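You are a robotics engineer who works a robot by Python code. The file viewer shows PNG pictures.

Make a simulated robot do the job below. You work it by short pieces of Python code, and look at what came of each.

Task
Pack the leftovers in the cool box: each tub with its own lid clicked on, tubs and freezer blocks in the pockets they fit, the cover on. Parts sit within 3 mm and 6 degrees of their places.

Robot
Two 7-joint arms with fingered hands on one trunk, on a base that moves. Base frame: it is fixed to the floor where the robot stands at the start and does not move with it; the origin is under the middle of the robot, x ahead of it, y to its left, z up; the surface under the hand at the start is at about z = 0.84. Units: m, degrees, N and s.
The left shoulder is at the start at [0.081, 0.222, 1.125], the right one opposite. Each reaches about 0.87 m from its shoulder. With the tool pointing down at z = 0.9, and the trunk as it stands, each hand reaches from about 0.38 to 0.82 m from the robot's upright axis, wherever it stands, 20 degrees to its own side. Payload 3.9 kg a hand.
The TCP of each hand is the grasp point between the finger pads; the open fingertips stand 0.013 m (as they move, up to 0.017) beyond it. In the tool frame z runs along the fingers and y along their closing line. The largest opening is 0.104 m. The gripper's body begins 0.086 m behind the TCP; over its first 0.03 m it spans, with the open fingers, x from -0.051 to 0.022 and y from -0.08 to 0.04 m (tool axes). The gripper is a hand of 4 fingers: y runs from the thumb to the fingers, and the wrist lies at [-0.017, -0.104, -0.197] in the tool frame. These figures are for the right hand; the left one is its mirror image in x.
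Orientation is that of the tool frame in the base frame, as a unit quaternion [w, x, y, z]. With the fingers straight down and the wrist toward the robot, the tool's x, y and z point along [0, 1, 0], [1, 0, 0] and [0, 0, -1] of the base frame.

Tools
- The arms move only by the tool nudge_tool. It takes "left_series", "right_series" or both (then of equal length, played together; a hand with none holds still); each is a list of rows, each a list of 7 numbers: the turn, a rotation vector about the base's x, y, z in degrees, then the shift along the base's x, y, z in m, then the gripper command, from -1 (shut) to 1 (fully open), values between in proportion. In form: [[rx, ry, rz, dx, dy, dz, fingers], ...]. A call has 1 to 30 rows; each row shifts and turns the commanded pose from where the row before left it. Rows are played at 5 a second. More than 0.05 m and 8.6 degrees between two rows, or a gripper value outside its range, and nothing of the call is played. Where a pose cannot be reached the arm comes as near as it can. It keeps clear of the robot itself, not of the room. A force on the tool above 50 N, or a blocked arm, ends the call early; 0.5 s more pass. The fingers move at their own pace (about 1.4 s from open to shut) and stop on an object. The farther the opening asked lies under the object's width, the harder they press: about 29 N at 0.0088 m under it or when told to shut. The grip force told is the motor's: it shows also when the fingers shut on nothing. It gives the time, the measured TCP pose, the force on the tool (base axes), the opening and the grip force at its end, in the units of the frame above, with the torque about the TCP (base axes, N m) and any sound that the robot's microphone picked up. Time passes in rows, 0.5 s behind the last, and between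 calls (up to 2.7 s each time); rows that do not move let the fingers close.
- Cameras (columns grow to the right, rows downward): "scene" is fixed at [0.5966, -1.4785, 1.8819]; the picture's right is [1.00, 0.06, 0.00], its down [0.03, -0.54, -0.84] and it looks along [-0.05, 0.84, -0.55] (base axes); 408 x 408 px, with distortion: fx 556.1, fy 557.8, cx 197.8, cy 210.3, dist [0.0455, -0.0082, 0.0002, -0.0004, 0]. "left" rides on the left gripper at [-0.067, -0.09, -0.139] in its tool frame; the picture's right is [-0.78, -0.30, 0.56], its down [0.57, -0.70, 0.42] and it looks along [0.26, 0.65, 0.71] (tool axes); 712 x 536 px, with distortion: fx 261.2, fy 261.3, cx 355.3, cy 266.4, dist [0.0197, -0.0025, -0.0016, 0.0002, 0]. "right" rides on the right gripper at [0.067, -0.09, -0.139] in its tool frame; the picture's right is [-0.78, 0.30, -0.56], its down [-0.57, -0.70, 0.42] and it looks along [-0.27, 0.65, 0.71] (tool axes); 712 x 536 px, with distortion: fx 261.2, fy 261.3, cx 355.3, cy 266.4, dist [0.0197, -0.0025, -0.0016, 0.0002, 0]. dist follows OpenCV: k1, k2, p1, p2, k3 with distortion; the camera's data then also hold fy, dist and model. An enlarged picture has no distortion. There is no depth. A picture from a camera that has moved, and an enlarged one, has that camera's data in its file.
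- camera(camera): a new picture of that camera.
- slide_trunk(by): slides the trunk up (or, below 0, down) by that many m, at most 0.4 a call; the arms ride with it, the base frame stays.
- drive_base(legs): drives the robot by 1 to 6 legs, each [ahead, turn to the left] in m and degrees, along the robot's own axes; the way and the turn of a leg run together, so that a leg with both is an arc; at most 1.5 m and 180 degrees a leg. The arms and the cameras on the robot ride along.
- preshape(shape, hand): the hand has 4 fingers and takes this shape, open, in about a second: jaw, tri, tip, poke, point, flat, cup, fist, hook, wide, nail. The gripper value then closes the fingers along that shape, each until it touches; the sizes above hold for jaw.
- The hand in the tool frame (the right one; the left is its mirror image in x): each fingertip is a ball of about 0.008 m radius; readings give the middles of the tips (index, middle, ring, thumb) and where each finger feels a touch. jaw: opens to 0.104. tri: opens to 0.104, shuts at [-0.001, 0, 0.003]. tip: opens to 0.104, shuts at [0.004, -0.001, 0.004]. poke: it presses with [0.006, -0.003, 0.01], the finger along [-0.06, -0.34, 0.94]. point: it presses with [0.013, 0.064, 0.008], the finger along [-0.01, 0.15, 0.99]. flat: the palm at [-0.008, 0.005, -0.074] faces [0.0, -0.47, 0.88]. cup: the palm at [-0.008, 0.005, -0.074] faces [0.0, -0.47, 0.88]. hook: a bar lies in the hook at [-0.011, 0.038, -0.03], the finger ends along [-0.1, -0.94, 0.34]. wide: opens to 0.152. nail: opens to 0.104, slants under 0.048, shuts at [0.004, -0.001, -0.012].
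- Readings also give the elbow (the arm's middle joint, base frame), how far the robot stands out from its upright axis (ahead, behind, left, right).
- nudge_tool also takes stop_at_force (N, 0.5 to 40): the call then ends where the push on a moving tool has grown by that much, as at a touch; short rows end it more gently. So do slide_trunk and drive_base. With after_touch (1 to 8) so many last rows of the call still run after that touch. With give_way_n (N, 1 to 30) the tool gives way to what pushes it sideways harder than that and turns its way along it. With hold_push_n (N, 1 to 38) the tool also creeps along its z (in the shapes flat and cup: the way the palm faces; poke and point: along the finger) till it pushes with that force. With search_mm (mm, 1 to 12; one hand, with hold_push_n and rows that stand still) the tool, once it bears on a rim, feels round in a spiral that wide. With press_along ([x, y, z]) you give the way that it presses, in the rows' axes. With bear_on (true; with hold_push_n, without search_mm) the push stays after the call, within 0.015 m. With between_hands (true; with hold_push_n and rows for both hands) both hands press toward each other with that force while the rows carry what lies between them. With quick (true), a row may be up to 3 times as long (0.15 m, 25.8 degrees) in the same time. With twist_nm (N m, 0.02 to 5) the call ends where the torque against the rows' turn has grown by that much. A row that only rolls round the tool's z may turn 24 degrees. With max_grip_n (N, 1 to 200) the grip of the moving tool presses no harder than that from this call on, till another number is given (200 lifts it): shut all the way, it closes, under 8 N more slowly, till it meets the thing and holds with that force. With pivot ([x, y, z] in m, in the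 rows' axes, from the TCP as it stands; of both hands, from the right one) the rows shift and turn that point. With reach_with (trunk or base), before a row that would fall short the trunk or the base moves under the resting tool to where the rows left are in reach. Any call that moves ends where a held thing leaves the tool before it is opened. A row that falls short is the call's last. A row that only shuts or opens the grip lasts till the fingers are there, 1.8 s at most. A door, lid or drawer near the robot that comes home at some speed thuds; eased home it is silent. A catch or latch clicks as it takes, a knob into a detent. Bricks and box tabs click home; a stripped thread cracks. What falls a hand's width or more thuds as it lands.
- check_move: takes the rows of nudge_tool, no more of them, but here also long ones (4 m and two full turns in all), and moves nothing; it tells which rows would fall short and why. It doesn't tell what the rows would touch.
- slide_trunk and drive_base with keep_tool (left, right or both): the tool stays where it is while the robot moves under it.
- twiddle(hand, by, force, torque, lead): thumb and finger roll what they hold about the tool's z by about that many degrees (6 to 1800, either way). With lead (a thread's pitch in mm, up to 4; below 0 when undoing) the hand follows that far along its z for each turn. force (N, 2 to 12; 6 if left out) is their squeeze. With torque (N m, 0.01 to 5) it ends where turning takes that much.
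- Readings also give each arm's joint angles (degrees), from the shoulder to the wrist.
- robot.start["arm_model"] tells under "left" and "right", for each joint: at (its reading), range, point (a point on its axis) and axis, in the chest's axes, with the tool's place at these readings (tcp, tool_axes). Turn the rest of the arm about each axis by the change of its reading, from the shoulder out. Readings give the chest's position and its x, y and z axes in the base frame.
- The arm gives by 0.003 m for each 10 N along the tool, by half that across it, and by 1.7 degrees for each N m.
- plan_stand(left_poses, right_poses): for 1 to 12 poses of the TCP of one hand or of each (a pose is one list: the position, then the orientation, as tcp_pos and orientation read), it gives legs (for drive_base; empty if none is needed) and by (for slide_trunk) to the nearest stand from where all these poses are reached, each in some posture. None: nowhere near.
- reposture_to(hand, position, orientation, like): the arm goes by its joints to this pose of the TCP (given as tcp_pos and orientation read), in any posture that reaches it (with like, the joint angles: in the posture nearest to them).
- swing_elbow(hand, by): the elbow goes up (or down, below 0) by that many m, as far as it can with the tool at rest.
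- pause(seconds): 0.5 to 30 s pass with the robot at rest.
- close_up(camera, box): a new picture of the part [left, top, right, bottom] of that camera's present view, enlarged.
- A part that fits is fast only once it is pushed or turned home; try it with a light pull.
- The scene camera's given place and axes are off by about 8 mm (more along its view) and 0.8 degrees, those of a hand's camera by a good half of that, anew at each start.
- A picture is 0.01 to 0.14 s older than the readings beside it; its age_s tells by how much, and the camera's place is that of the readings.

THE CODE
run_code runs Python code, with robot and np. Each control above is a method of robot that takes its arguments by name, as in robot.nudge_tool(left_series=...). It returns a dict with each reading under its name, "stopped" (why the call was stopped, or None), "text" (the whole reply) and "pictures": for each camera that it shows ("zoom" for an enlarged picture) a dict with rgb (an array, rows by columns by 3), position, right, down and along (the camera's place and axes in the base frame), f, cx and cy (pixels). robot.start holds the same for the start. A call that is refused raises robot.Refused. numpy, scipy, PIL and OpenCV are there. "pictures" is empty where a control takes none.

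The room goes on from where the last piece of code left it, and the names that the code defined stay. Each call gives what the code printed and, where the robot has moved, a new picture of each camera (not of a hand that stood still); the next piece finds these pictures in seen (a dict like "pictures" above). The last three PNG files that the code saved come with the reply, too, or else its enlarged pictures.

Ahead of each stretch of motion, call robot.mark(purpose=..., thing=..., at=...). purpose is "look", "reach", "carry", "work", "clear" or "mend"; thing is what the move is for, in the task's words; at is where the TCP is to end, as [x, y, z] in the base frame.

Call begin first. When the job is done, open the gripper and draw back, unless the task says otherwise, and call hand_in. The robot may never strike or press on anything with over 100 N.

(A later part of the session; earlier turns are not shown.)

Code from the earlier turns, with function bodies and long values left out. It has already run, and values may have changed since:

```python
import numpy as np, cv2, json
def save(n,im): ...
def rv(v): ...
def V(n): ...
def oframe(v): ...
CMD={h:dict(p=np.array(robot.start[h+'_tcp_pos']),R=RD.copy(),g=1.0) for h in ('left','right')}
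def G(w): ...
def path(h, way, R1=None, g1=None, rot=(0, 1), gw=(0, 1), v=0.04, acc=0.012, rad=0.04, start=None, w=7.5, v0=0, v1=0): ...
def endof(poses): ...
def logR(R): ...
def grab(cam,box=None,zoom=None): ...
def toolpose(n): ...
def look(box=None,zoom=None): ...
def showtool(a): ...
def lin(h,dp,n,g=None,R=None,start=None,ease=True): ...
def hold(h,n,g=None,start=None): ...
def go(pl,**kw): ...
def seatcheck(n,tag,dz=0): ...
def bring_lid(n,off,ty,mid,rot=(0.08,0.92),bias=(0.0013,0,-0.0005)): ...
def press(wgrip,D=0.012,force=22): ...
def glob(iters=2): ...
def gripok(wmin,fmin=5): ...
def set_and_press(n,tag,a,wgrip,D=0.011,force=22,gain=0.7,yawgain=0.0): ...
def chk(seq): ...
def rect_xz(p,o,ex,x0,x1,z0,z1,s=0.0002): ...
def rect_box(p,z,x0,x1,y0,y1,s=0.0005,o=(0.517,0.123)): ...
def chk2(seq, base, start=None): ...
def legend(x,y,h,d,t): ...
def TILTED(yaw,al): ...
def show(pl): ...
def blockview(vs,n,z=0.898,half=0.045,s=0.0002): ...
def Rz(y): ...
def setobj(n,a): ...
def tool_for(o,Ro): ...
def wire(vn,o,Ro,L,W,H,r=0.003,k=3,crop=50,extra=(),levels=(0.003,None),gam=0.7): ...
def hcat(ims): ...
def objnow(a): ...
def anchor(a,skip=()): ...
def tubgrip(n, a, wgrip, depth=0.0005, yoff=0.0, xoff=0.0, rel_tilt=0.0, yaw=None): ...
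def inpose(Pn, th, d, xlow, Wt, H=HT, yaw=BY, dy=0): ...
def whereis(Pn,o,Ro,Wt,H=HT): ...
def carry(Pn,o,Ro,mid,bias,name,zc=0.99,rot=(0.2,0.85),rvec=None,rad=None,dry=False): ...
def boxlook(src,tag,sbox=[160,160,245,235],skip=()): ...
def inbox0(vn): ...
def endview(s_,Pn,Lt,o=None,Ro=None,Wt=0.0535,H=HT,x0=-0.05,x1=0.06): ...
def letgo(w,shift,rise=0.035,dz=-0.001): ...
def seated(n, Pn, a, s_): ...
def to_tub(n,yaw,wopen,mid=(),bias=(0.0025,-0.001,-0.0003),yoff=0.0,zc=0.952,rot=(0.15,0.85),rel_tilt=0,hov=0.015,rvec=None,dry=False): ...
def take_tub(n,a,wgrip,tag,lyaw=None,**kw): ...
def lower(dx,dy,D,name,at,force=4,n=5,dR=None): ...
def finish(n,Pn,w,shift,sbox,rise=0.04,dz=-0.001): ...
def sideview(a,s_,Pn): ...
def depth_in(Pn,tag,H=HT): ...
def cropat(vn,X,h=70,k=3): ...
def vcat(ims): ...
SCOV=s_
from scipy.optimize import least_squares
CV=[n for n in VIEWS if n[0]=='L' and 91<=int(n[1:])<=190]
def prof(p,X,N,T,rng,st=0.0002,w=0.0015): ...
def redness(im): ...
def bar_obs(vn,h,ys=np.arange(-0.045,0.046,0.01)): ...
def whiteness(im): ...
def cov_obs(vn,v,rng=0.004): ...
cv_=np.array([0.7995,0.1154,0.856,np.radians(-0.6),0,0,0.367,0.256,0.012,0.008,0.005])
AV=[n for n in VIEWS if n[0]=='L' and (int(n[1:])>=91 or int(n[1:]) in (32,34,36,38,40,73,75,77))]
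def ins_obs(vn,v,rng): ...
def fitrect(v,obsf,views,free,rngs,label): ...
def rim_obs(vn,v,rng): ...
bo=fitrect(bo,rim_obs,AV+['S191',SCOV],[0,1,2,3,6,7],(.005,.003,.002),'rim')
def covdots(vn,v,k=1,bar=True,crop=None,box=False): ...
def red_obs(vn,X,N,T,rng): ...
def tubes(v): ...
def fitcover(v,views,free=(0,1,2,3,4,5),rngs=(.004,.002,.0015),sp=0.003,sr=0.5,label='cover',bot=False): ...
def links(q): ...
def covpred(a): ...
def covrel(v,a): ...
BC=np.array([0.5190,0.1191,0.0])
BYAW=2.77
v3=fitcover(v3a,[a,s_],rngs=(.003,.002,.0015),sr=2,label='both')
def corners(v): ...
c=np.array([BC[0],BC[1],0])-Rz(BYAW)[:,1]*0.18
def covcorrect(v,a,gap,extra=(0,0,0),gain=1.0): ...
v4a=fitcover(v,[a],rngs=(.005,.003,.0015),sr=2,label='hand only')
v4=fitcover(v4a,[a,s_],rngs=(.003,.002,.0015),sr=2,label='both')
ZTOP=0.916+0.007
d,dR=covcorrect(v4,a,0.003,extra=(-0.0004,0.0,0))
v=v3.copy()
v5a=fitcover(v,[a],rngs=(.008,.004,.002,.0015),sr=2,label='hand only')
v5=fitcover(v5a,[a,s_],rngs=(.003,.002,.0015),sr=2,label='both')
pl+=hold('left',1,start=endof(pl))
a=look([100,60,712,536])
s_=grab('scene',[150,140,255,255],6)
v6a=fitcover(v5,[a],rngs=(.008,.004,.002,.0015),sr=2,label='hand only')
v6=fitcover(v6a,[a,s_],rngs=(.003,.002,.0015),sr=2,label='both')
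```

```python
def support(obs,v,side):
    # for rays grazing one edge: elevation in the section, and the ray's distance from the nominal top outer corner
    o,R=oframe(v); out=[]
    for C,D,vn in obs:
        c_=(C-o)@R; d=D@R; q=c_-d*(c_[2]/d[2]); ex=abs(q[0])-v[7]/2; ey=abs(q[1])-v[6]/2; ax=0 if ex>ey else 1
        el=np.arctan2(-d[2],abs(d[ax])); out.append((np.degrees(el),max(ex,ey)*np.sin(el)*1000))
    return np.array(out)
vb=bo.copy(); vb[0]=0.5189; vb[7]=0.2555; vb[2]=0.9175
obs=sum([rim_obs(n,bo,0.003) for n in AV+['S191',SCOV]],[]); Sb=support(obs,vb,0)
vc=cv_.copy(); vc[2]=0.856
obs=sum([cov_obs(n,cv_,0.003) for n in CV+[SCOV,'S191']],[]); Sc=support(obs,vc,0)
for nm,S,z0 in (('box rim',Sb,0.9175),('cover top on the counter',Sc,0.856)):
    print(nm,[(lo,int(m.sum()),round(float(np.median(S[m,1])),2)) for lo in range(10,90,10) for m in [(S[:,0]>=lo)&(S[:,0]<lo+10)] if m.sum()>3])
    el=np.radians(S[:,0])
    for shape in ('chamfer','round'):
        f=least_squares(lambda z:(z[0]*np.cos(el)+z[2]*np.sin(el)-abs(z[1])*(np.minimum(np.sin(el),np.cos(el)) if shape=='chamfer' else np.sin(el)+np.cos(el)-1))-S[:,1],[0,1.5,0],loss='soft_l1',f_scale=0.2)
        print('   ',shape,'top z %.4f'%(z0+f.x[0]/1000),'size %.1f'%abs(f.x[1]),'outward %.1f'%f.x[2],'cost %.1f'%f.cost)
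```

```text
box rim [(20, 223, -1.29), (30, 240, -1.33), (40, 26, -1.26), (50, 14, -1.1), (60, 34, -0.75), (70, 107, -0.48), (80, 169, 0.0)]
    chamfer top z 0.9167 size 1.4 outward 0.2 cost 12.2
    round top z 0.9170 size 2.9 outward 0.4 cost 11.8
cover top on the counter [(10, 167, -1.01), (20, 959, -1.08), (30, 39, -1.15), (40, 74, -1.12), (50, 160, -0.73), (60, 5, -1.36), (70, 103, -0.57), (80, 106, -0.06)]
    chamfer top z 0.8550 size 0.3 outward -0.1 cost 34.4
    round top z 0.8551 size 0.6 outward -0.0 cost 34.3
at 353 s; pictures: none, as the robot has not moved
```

```python
robot.mark(purpose='clear',thing='cover',at=[0.51,0.125,1.08])
pl=lin('left',[0,0,0.0125],2,ease=False); pl+=hold('left',2,G(0.036),start=endof(pl)); st=endof(pl); c0_=st['p']; zt=st['R'][:,2]
pl+=path('left',[tuple(c0_-zt*0.04),(0.508,0.127,1.08)],TILTED(0,10),1.0,rot=(0.25,1.0),gw=(0.25,0.95),rad=[0.03],v=0.035,acc=0.009,start=st)
pl+=hold('left',1,start=endof(pl))
show(pl); r=go(pl)
a=look([100,60,712,536]); showtool(a); s_=grab('scene',[150,140,255,255],6)
v7=fitcover(v5,[a,s_],rngs=(.004,.002,.0015),sr=1,label='final'); corners(v7)
print('cover - box mm',((v7[:3]-BC)*1000).round(1)[:2],'yaw',np.degrees(v7[3])-BYAW)
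save('a.png',covdots(s_,v7,k=1.4,bar=False))
save('b.png',cv2.resize(robot.camera(camera='scene')['pictures']['scene']['rgb'],None,fx=2.5,fy=2.5,interpolation=cv2.INTER_CUBIC))
```

```text
[0.518 0.119 0.95 ] [  0.63   0.73 -26.34] wrist dist 0.347 wrist [0.337 0.131 1.081]
[0.518 0.119 0.956] [  0.63   0.73 -26.34] wrist dist 0.346 wrist [0.337 0.131 1.087]
[0.518 0.119 0.956] [  0.63   0.73 -26.34] wrist dist 0.346 wrist [0.337 0.131 1.087]
[0.518 0.119 0.956] [  0.63   0.73 -26.34] wrist dist 0.346 wrist [0.337 0.131 1.087]
[0.516 0.119 0.96 ] [  0.63   0.73 -26.34] wrist dist 0.343 wrist [0.335 0.131 1.091]
[0.511 0.119 0.972] [  0.63   0.73 -26.34] wrist dist 0.338 wrist [0.33  0.131 1.102]
[0.505 0.119 0.99 ] [  0.61   0.71 -25.84] wrist dist 0.332 wrist [0.325 0.132 1.123]
[0.503 0.121 1.017] [  0.46   0.53 -21.55] wrist dist 0.341 wrist [0.333 0.135 1.162]
[0.505 0.123 1.043] [  0.25   0.28 -15.88] wrist dist 0.363 wrist [0.351 0.139 1.205]
[0.507 0.125 1.063] [  0.09   0.1  -12.14] wrist dist 0.381 wrist [0.363 0.142 1.234]
[0.508 0.127 1.075] [  0.02   0.02 -10.46] wrist dist 0.391 wrist [0.37  0.143 1.25 ]
[0.508 0.127 1.08 ] [  0.  -0. -10.] wrist dist 0.394 wrist [0.371 0.144 1.256]
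[0.508 0.127 1.08 ] [  0.  -0. -10.] wrist dist 0.394 wrist [0.371 0.144 1.256]
t 357.2   
   pos [0.5101 0.1249 1.0791] ypr [  0.16   0.07 -10.15] read-cmd [ 2.1 -2.1 -0.9] F [0.5, 0.3, 0.2] mean None T [0.0, -0.02, 0.02] open 0.1038 grip 0.0
   q [50.1, 72.9, -30.9, 124.9, 48.1, -94.7, 71.2] elbow [0.2477, 0.4377, 1.1108] touch None
tool by vision [0.5101 0.1253 1.0801] [  0.17   0.08 -10.1 ] minus cmd [ 2.1 -1.7  0.1] [ 0.08 -0.1   0.18]
final xyz [0.5188 0.1198 0.925 ] yaw,tilt [ 2.87 -0.18  0.02] mad 0.1
    {'far': (101, -0.28), 'near': (36, -0.1), 'left': (48, -0.09), 'right': (28, -0.07)} {(0, 1): (50, 0.79), (2, -1): (8, 0.79), (2, 1): (8, 0.81), (1, 1): (8, 0.6), (1, -1): (6, 0.5), (0, -1): (43, 0.2)}
   plug corner -1 -1 off its place mm [ 0.2  0.4 -6.4]
   plug corner 1 -1 off its place mm [ 0.2  0.8 -6.5]
   plug corner -1 1 off its place mm [-0.5  0.4 -7.5]
   plug corner 1 1 off its place mm [-0.5  0.8 -7.6]
cover - box mm [-0.2  0.7] yaw 0.10411896766743745
at 357 s; pictures: scene, left, a.png, b.png
```

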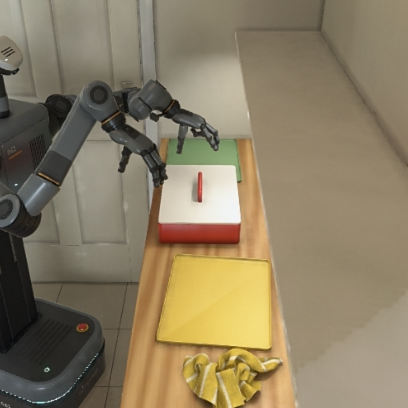

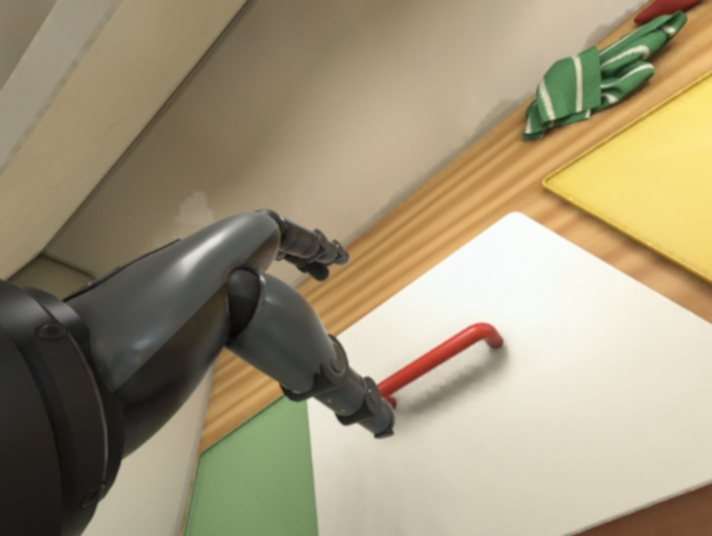

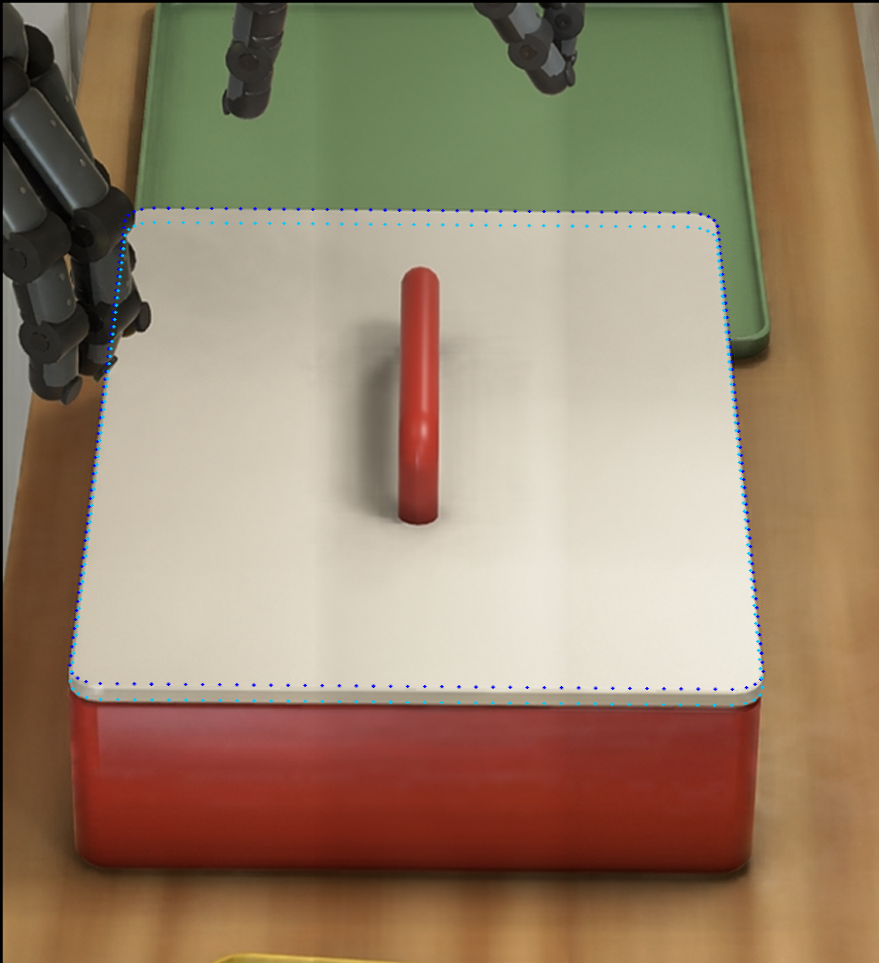

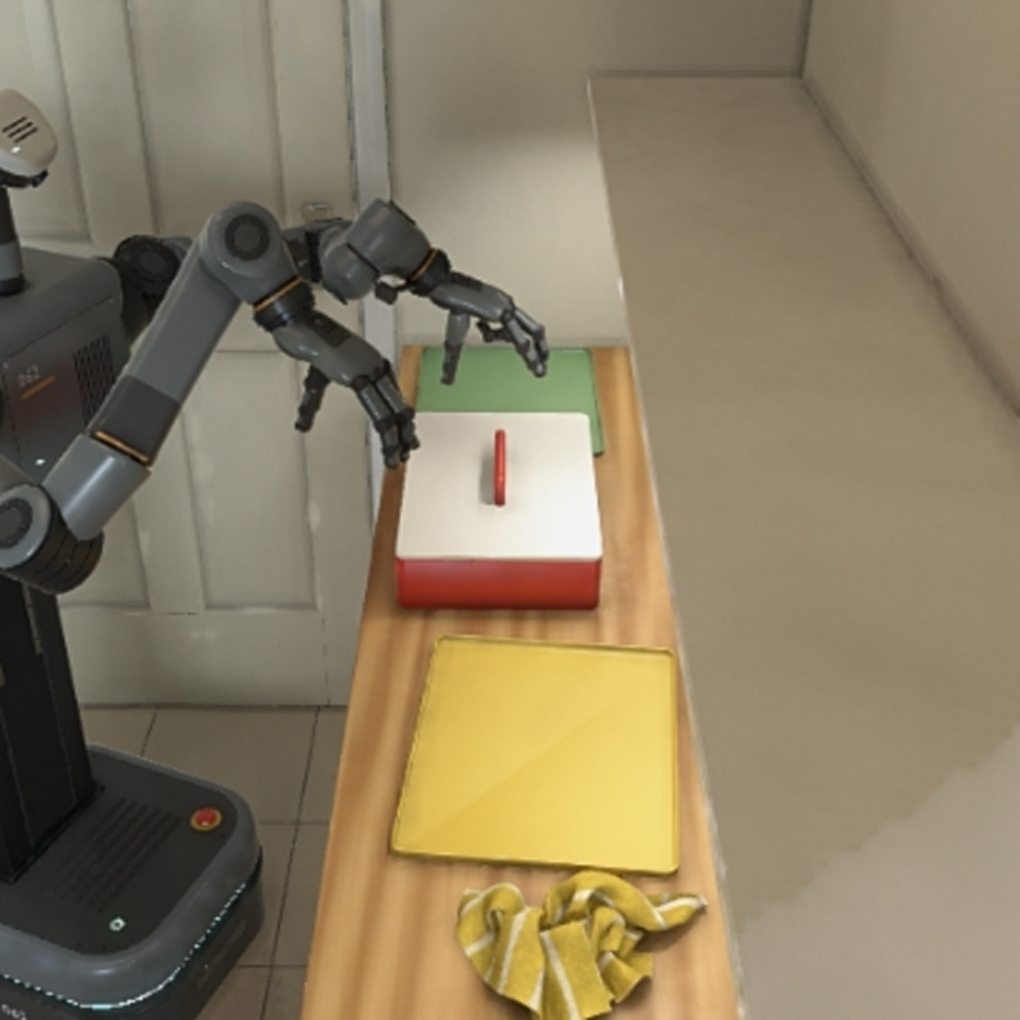

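Request:
hand_in()

```text
Handed in.
```

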